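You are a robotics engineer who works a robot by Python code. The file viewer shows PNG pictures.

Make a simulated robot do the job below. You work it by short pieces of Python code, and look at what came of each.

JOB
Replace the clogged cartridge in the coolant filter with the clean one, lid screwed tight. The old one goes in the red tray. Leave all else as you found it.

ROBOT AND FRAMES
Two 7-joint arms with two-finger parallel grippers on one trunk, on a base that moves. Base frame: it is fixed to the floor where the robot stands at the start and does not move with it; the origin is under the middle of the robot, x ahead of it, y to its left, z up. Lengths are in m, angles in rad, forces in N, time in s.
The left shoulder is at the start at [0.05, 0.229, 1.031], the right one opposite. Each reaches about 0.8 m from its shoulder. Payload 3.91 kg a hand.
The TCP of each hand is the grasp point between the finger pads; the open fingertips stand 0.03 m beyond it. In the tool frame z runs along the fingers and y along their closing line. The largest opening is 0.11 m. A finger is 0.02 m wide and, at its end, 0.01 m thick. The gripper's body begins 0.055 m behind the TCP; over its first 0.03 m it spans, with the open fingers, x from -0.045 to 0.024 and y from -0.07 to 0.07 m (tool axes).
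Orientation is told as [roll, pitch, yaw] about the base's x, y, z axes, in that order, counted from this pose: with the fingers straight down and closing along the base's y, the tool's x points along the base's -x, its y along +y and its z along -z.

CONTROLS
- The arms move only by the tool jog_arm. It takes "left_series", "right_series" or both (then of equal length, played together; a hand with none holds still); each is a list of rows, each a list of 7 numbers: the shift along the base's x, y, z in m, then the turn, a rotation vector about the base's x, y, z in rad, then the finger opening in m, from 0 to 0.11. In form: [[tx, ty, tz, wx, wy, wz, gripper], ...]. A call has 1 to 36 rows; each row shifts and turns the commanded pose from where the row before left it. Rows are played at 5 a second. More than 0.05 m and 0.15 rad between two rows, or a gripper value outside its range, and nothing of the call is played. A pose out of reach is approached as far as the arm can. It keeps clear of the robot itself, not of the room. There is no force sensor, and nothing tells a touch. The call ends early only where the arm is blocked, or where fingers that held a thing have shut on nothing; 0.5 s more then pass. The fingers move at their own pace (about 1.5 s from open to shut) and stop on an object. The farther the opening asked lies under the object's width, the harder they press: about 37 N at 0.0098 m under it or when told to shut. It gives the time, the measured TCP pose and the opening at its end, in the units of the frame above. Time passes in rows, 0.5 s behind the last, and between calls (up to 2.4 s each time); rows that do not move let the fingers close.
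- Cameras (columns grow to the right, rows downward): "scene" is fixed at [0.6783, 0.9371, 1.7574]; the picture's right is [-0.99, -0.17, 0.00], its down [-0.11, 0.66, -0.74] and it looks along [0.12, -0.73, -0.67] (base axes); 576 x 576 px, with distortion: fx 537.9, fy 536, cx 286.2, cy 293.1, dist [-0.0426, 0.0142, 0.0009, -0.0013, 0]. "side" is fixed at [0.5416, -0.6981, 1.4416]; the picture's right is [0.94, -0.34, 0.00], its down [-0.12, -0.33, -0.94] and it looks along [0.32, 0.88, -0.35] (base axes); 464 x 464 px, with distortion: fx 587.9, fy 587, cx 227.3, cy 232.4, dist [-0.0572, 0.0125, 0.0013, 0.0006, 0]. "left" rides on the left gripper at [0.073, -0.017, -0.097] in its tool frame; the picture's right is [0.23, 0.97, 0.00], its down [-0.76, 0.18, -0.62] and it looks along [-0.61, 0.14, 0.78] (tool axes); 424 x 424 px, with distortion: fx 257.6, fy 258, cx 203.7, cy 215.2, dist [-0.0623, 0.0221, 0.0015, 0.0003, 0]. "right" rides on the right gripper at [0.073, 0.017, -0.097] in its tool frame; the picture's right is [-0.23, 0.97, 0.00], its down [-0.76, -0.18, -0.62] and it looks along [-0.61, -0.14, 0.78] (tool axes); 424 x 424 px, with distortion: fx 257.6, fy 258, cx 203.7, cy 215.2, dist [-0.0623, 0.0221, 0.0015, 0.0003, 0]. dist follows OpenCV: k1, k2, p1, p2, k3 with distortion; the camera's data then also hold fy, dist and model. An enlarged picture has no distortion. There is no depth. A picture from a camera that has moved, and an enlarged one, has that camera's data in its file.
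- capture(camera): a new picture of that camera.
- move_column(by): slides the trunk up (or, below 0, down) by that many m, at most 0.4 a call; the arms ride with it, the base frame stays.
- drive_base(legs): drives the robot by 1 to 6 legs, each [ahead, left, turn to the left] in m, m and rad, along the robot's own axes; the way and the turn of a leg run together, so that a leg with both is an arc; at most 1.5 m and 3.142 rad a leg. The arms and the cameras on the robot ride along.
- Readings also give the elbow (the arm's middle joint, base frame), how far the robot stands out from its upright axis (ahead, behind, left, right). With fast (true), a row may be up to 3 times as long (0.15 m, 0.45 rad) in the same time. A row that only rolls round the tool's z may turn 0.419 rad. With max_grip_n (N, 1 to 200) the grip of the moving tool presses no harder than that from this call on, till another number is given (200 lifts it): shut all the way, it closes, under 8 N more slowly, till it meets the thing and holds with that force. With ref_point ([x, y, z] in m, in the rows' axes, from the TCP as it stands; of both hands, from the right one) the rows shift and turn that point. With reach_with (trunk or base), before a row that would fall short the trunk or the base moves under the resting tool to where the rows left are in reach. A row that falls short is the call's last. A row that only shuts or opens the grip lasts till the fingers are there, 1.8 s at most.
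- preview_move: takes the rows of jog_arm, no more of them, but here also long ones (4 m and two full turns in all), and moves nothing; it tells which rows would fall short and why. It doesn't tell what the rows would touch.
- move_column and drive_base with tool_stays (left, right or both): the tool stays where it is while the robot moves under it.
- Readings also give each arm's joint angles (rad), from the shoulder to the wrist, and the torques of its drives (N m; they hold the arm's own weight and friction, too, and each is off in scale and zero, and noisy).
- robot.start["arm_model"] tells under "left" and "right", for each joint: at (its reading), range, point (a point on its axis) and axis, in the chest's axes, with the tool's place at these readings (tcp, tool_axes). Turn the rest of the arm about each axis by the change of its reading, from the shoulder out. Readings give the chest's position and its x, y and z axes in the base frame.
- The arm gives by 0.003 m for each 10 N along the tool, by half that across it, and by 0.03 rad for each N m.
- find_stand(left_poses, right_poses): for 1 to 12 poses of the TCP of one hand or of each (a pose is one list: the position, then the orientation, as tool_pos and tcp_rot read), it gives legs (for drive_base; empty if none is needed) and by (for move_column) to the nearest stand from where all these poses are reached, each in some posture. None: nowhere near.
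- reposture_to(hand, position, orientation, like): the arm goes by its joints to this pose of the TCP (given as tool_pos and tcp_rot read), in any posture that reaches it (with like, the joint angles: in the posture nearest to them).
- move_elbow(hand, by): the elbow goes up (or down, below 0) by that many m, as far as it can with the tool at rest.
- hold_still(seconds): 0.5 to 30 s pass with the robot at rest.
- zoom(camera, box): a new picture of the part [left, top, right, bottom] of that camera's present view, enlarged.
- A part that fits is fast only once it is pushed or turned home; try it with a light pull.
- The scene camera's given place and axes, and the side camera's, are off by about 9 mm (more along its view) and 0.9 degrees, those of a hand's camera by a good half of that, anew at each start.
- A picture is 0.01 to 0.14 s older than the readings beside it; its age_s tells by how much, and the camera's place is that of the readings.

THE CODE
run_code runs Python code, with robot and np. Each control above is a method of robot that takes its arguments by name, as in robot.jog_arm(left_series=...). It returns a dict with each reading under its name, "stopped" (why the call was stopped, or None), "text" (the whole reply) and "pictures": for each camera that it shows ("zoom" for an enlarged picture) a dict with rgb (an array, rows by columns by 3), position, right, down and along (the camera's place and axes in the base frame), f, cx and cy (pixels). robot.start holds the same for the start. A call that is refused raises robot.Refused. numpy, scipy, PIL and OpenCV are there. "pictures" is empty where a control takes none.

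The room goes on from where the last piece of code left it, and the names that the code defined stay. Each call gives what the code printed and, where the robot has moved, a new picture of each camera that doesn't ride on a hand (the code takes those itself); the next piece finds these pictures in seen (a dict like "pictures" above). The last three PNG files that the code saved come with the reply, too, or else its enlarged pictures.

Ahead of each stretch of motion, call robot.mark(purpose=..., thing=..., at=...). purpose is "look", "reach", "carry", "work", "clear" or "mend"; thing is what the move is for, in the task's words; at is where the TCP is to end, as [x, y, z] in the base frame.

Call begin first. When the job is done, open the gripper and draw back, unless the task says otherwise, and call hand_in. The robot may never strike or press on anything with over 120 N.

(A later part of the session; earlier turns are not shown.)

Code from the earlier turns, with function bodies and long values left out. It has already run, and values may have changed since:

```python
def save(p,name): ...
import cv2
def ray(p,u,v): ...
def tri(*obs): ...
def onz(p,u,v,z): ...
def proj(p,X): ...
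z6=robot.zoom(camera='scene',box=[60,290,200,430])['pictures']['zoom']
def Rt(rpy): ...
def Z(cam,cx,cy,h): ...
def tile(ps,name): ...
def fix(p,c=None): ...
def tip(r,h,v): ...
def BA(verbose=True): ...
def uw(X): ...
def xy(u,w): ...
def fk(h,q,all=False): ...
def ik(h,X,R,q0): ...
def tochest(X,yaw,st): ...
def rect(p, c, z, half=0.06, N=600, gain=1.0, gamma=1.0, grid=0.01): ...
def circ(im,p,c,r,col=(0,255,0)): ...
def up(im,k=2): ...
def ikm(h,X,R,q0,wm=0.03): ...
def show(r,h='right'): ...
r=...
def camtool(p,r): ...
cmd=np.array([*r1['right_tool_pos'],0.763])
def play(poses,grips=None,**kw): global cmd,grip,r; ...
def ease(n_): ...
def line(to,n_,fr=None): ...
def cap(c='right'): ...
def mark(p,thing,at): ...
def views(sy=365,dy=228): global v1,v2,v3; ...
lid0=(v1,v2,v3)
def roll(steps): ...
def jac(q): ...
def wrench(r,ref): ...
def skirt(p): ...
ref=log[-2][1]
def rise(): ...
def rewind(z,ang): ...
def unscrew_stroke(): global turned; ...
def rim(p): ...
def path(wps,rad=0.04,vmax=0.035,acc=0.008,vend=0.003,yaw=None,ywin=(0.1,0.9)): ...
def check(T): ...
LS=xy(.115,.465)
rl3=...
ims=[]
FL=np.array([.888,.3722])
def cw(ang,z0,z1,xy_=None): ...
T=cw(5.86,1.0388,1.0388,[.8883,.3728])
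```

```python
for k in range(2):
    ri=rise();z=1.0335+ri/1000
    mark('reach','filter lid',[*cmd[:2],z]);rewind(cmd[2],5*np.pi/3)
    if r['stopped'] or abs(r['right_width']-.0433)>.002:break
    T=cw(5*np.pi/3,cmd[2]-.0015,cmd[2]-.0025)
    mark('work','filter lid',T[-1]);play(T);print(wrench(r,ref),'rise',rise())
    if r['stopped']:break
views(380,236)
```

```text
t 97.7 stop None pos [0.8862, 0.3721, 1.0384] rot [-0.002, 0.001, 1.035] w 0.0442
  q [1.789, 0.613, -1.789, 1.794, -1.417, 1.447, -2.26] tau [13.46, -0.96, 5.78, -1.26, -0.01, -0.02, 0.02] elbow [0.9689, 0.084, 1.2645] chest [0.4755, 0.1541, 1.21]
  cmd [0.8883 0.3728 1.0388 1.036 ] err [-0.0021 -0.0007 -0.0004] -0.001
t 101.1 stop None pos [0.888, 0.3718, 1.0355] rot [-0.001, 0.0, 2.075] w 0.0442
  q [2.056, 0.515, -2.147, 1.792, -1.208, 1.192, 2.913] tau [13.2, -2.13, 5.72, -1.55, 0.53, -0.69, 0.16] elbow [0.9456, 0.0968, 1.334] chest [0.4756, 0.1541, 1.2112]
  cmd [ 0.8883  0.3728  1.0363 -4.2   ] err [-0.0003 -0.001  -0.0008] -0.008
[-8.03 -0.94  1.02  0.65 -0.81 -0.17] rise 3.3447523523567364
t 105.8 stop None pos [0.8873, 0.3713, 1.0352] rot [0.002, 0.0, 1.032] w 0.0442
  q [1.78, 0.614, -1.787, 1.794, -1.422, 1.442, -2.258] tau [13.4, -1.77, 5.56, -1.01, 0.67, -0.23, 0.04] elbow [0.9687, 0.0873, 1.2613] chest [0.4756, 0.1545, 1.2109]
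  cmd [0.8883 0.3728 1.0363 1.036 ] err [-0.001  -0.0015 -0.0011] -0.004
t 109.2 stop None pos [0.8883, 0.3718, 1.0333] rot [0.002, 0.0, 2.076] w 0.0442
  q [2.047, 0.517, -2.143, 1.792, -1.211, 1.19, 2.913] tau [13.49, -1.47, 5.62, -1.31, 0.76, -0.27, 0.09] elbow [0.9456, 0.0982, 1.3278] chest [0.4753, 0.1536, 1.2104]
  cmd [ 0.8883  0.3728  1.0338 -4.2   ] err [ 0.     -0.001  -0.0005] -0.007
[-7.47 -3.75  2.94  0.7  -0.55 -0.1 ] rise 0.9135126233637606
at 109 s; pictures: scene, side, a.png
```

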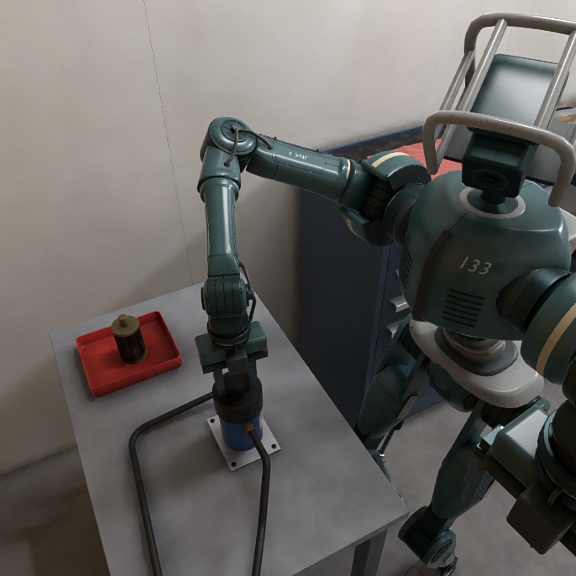

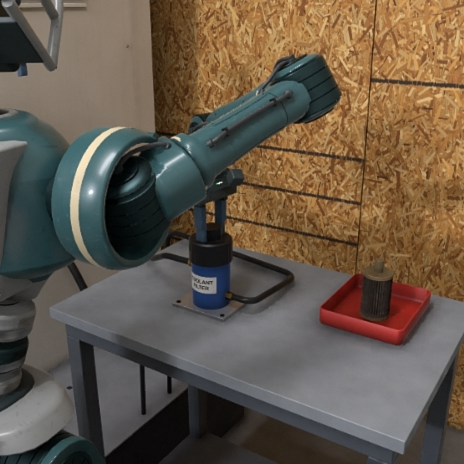

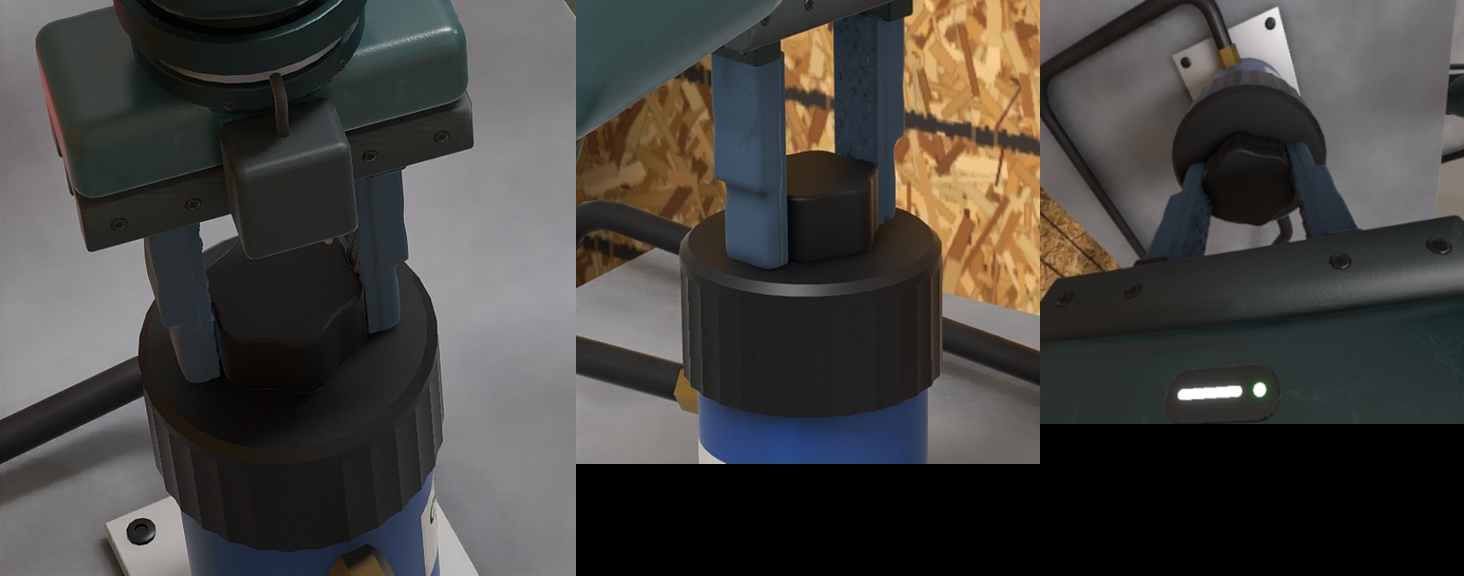

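```python
mark('reach','filter lid',cmd);rewind(cmd[2],np.pi)
if not r['stopped'] and abs(r['right_width']-.0433)<.002:
    T=roll(-np.array([.14,.28,.35,.35,.28,.18,.12,.08,.06,.05]));T[:,2]-=.001
    mark('work','filter lid',T[-1]);play(T);print(wrench(r,ref),'rise',rise())
views(380,236)
```

```text
t 112.9 stop None pos [0.888, 0.3722, 1.0336] rot [0.004, -0.002, -1.057] w 0.0441
  q [1.854, 0.595, -1.887, 1.794, -1.379, 1.374, -0.176] tau [12.84, -1.93, 5.96, -0.78, 0.54, -0.14, 0.03] elbow [0.9656, 0.0886, 1.2788] chest [0.4752, 0.1536, 1.2108]
  cmd [ 0.8883  0.3728  1.0338 -1.0584] err [-0.0003 -0.0006 -0.0002] 0.001
t 115.3 stop None pos [0.8877, 0.3726, 1.0323] rot [0.004, -0.003, -2.952] w 0.0441
  q [1.962, 0.557, -2.028, 1.789, -1.288, 1.278, 1.688] tau [13.33, -2.12, 5.41, -1.33, 0.65, -0.05, 0.1] elbow [0.9566, 0.09, 1.3058] chest [0.4753, 0.1539, 1.2105]
  cmd [ 0.8883  0.3728  1.0328 -2.9484] err [-0.0006 -0.0002 -0.0005] -0.004
[-7.64 -2.02  2.65  0.18 -0.78 -0.1 ] rise 0.3450784268754992
at 115 s; pictures: scene, side, a.png
```

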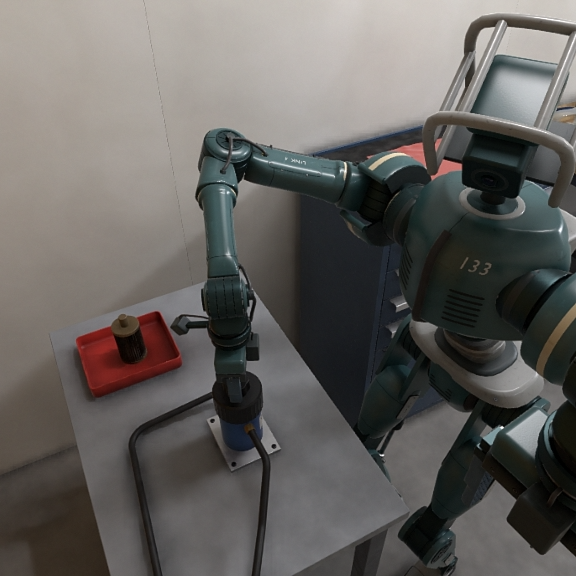

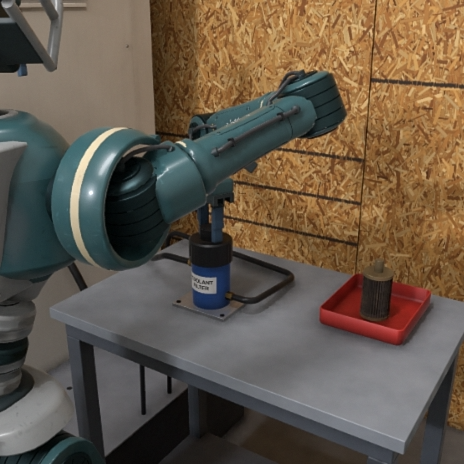

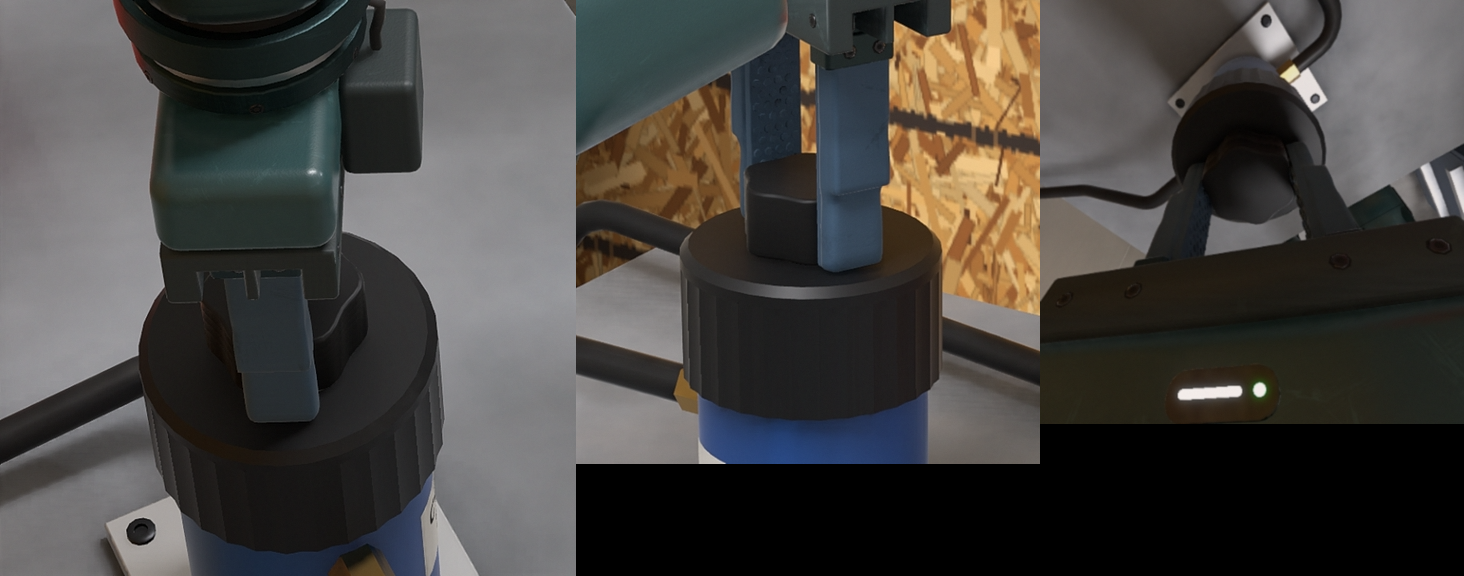

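```python
for k in range(7):
    play(roll([-.05,-.05,-.04]));tq=r['right_joint torques'][6];print('rise',rise(),'torque',tq)
    if r['stopped'] or tq>.45 or abs(r['right_width']-.0441)>.001:break
views(380,236)
```

```text
t 116.3 stop None pos [0.8878, 0.3727, 1.0322] rot [0.004, -0.002, -3.093] w 0.0441
  q [1.967, 0.553, -2.035, 1.789, -1.281, 1.271, 1.827] tau [13.22, -2.31, 4.93, -1.0, 0.63, -0.09, 0.12] elbow [0.9582, 0.0923, 1.3076] chest [0.4753, 0.154, 1.2105]
  cmd [ 0.8883  0.3728  1.0328 -3.0884] err [-0.0005 -0.0001 -0.0006] -0.005
rise 0.26958870600001145 torque 0.12
t 117.2 stop None pos [0.8878, 0.3727, 1.0321] rot [0.004, -0.001, 3.052] w 0.0441
  q [1.974, 0.552, -2.044, 1.789, -1.276, 1.265, 1.96] tau [13.37, -1.33, 4.69, -2.09, 0.26, -0.12, 0.12] elbow [0.955, 0.0926, 1.3083] chest [0.475, 0.1539, 1.2105]
  cmd [ 0.8883  0.3728  1.0328 -3.2284] err [-0.0005 -0.0001 -0.0007] -0.003
rise 0.31293039393792155 torque 0.12
t 118.0 stop None pos [0.8878, 0.3727, 1.0321] rot [0.003, -0.002, 2.921] w 0.0441
  q [1.981, 0.55, -2.053, 1.791, -1.271, 1.258, 2.093] tau [13.6, -1.38, 4.88, -1.23, 0.88, 0.36, 0.28] elbow [0.9546, 0.0941, 1.3078] chest [0.4753, 0.1543, 1.2105]
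  cmd [ 0.8883  0.3728  1.0328 -3.3684] err [-0.0005 -0.0001 -0.0007] 0.006
rise -0.15507581809675827 torque 0.28
t 118.8 stop None pos [0.8878, 0.3727, 1.032] rot [0.004, -0.001, 2.782] w 0.0441
  q [1.986, 0.546, -2.061, 1.789, -1.264, 1.251, 2.229] tau [13.47, -1.99, 5.0, -1.59, 0.53, -0.1, 0.33] elbow [0.9551, 0.0953, 1.3113] chest [0.4753, 0.1539, 1.2105]
  cmd [ 0.8883  0.3728  1.0328 -3.5084] err [-0.0005 -0.0001 -0.0008] 0.007
rise -0.04433517722327621 torque 0.33
t 119.7 stop None pos [0.8878, 0.3727, 1.0319] rot [0.004, -0.002, 2.647] w 0.0441
  q [1.995, 0.545, -2.072, 1.791, -1.258, 1.244, 2.36] tau [13.72, -0.15, 4.9, -1.21, 0.87, 0.34, 0.3] elbow [0.9541, 0.0952, 1.3138] chest [0.4754, 0.1543, 1.2105]
  cmd [ 0.8883  0.3728  1.0328 -3.6484] err [-0.0005 -0.0001 -0.0009] 0.012
rise -0.09894007787334202 torque 0.3
t 120.5 stop None pos [0.8875, 0.3734, 1.0321] rot [-0.001, -0.005, 2.548] w 0.0454
  q [2.016, 0.532, -2.103, 1.794, -1.241, 1.215, 2.457] tau [13.84, 0.6, 3.56, -3.32, 1.01, 0.73, 1.31] elbow [0.9488, 0.0982, 1.3199] chest [0.4748, 0.1554, 1.2098]
  cmd [ 0.8883  0.3728  1.0328 -3.7884] err [-0.0008  0.0006 -0.0007] 0.053
rise -0.055678885465600556 torque 1.31
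at 120 s; pictures: scene, side, a.png
```

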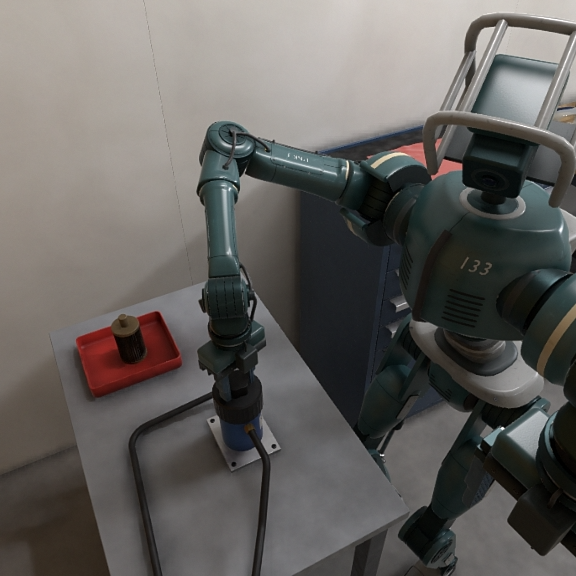

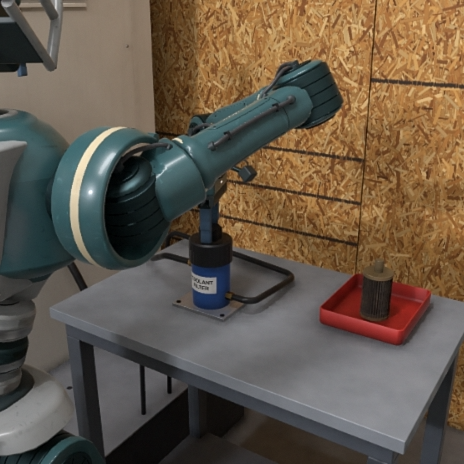

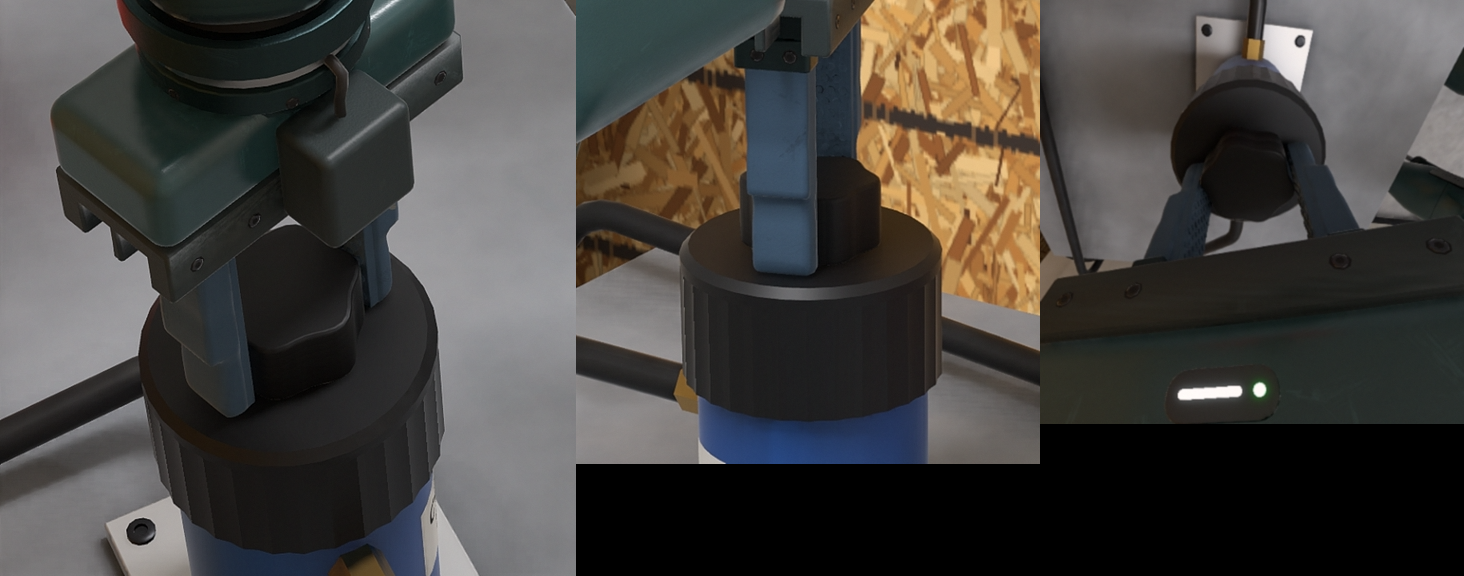

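```python
pre=(v1,v2,v3)
play(roll([-.025,-.025]));views(380,236)
def strip(p):
    a=np.radians(np.arange(50,170,.1));out=[]
    for z in np.arange(.962,.99,.002):
        uv=proj(fix(p),np.stack([.8879+.0448*np.cos(a),.3733+.0448*np.sin(a),np.full(len(a),z)],1)).astype('float32')
        out.append(cv2.remap(p['rgb'].astype('float32').mean(2),uv[None,:,0],uv[None,:,1],cv2.INTER_LINEAR)[0])
    from scipy.ndimage import gaussian_filter1d as gf
    m=np.mean(out,0);return m-gf(m,60)
def dang(p,q):
    a,b=strip(p),strip(q);sh=np.arange(-60,61);c=[(a[100:-100]*np.roll(b,-k)[100:-100]).sum() for k in sh];return sh[np.argmax(c)]*.1
print('lid turned (deg)',dang(pre[0],v1),'rise',rise());tight=(v1,v2,v3)
```

```text
t 121.1 stop None pos [0.8874, 0.3738, 1.032] rot [-0.002, -0.003, 2.496] w 0.0456
  q [2.019, 0.529, -2.107, 1.792, -1.239, 1.213, 2.51] tau [13.91, 1.09, 3.25, -3.7, 0.86, 0.92, 1.25] elbow [0.9508, 0.0966, 1.3192] chest [0.4749, 0.1553, 1.2098]
  cmd [ 0.8883  0.3728  1.0328 -3.8384] err [-0.0009  0.001  -0.0008] 0.051
lid turned (deg) 0.0 rise -0.01142222785463133
at 121 s; pictures: scene, side, a.png
```

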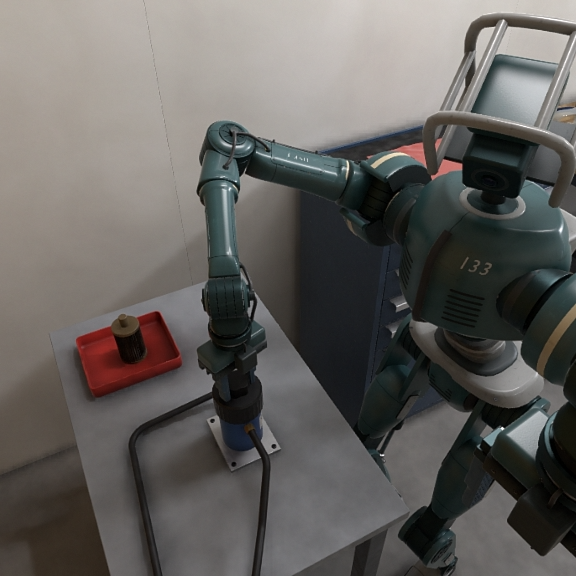

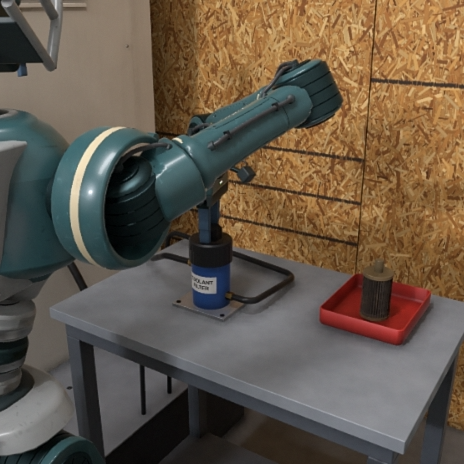

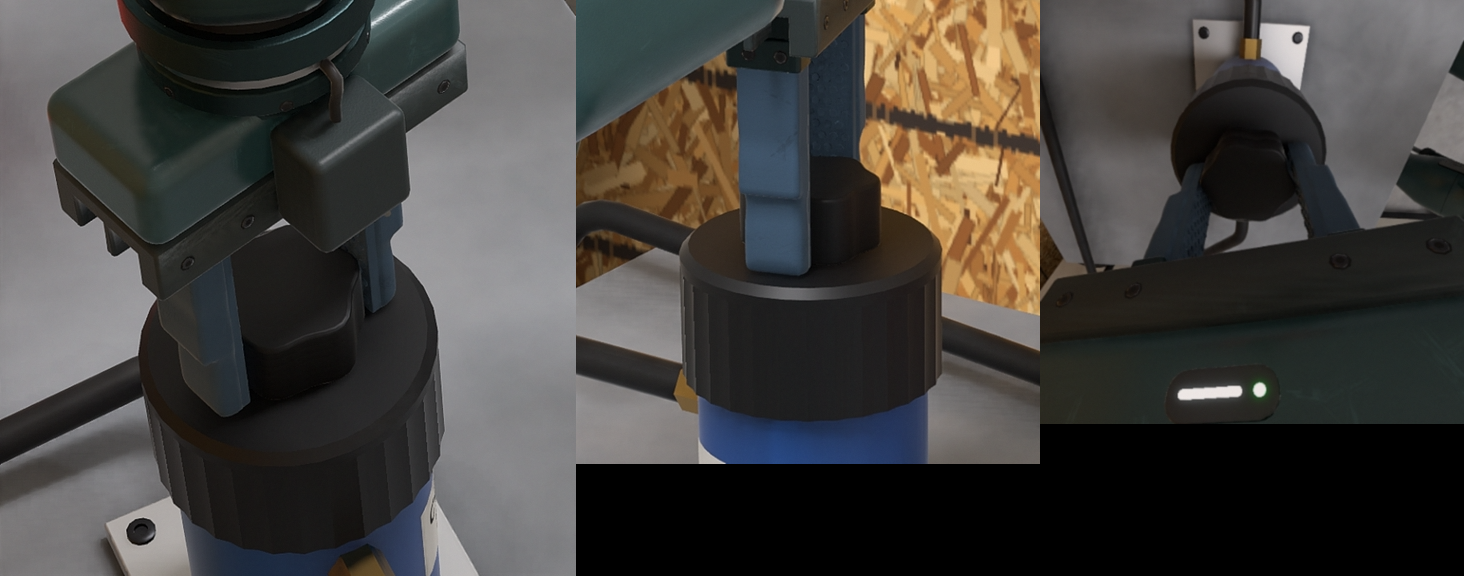

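```python
E=np.array([*xy(.14,.33),1.2])
mark('clear','filter lid',E);play([cmd],.07)
T=path([[*cmd[:2],1.12],E],rad=[(.04,.05)])
play(T,[.07,.07]+[.1]*(len(T)-2))
views(380,236);print('lid turned',dang(tight[0],v1),'rise',rise(),'skirt',skirt(v2),skirt(lid0[1]))
f1=robot.zoom(camera='scene',box=[60,290,200,430])['pictures']['zoom'];tile([z6,f1],'b.png')
```

```text
t 121.8 stop None pos [0.8864, 0.3721, 1.031] rot [0.001, -0.002, 2.442] w 0.07
  q [2.025, 0.532, -2.114, 1.798, -1.237, 1.21, 2.56] tau [13.97, -1.54, 4.4, -2.69, 0.01, 0.01, 0.08] elbow [0.9477, 0.0948, 1.3206] chest [0.4749, 0.1549, 1.2098]
  cmd [ 0.8883  0.3728  1.0328 -3.8384] err [-0.0019 -0.0007 -0.0018] -0.003
t 124.3 stop None pos [0.873, 0.2959, 1.2001] rot [-0.001, -0.002, 2.44] w 0.0999
  q [2.361, 0.75, -1.939, 1.915, -0.981, 1.58, 2.525] tau [10.1, -3.5, 4.26, -4.34, 0.09, 0.04, -0.01] elbow [0.9313, 0.0021, 1.3746] chest [0.4748, 0.1537, 1.21]
  cmd [ 0.8719  0.2964  1.2    -3.8384] err [ 0.0011 -0.0005  0.0001] -0.005
lid turned 0.0 rise 0.008702710811420501 skirt 421.26490066225165 421.184
at 124 s; pictures: scene, side, a.png, b.png
```

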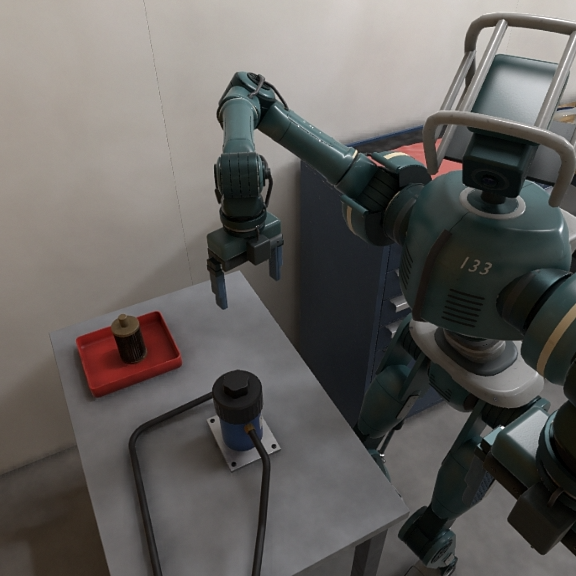

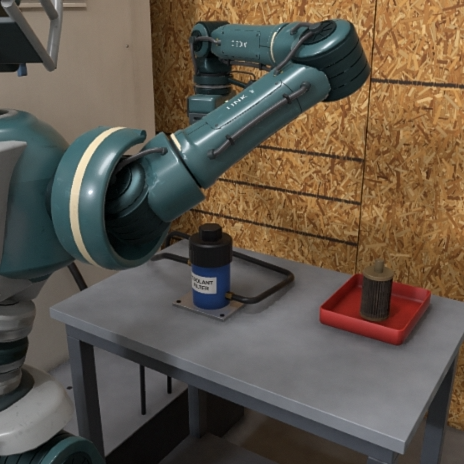

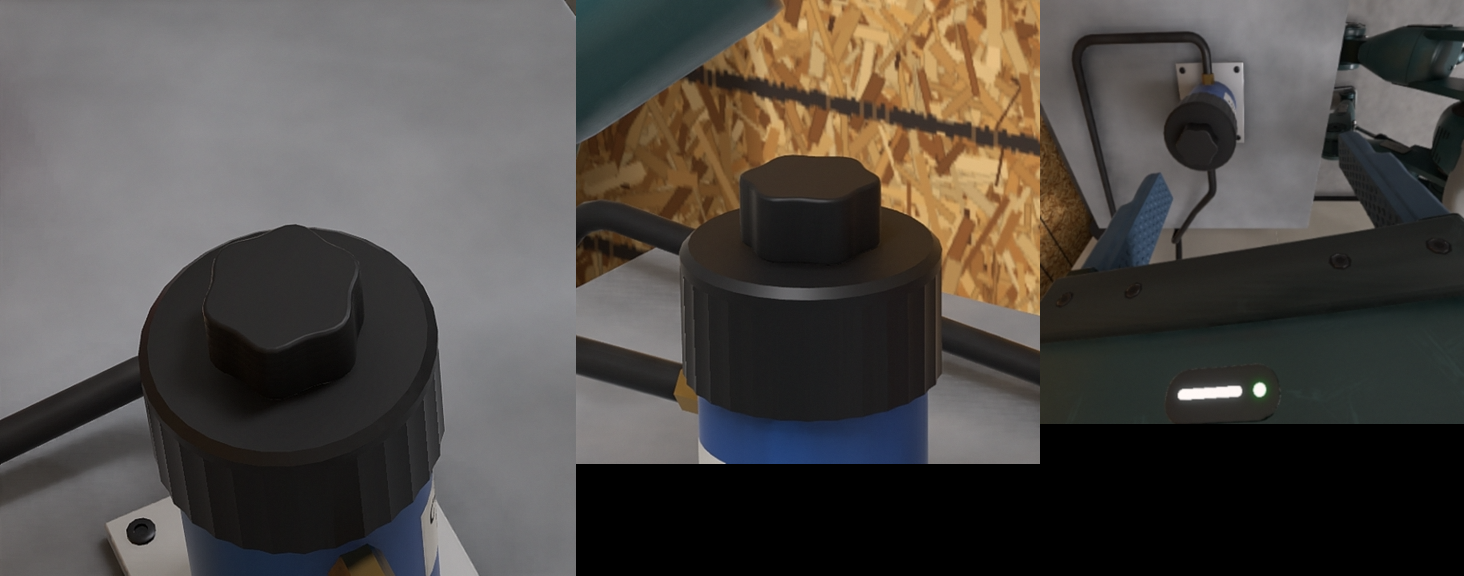

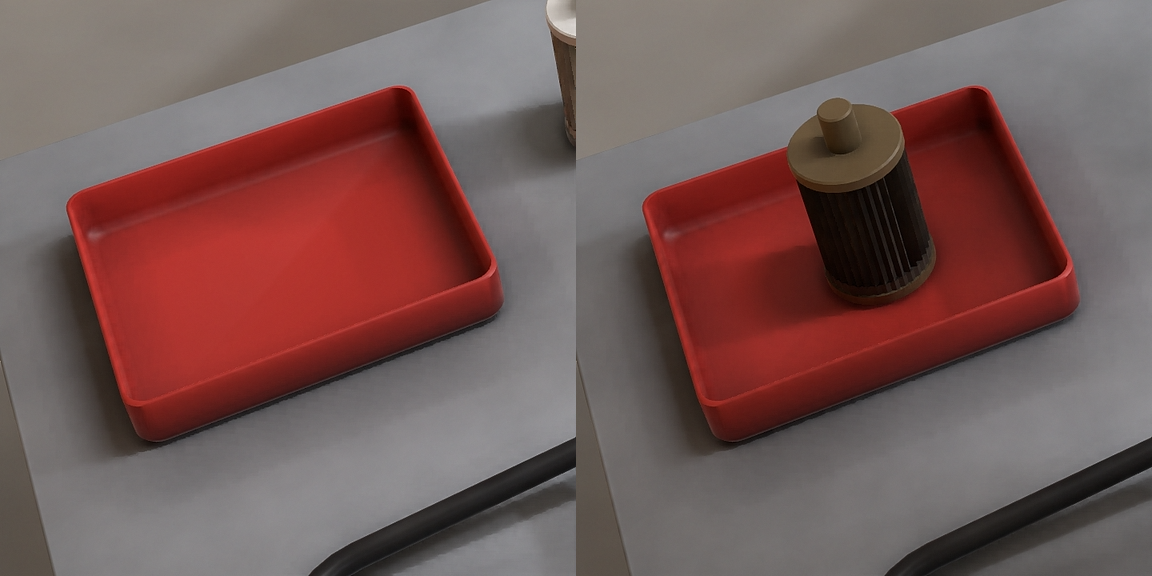

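Request:
hand_in()

```text
Handed in.
```

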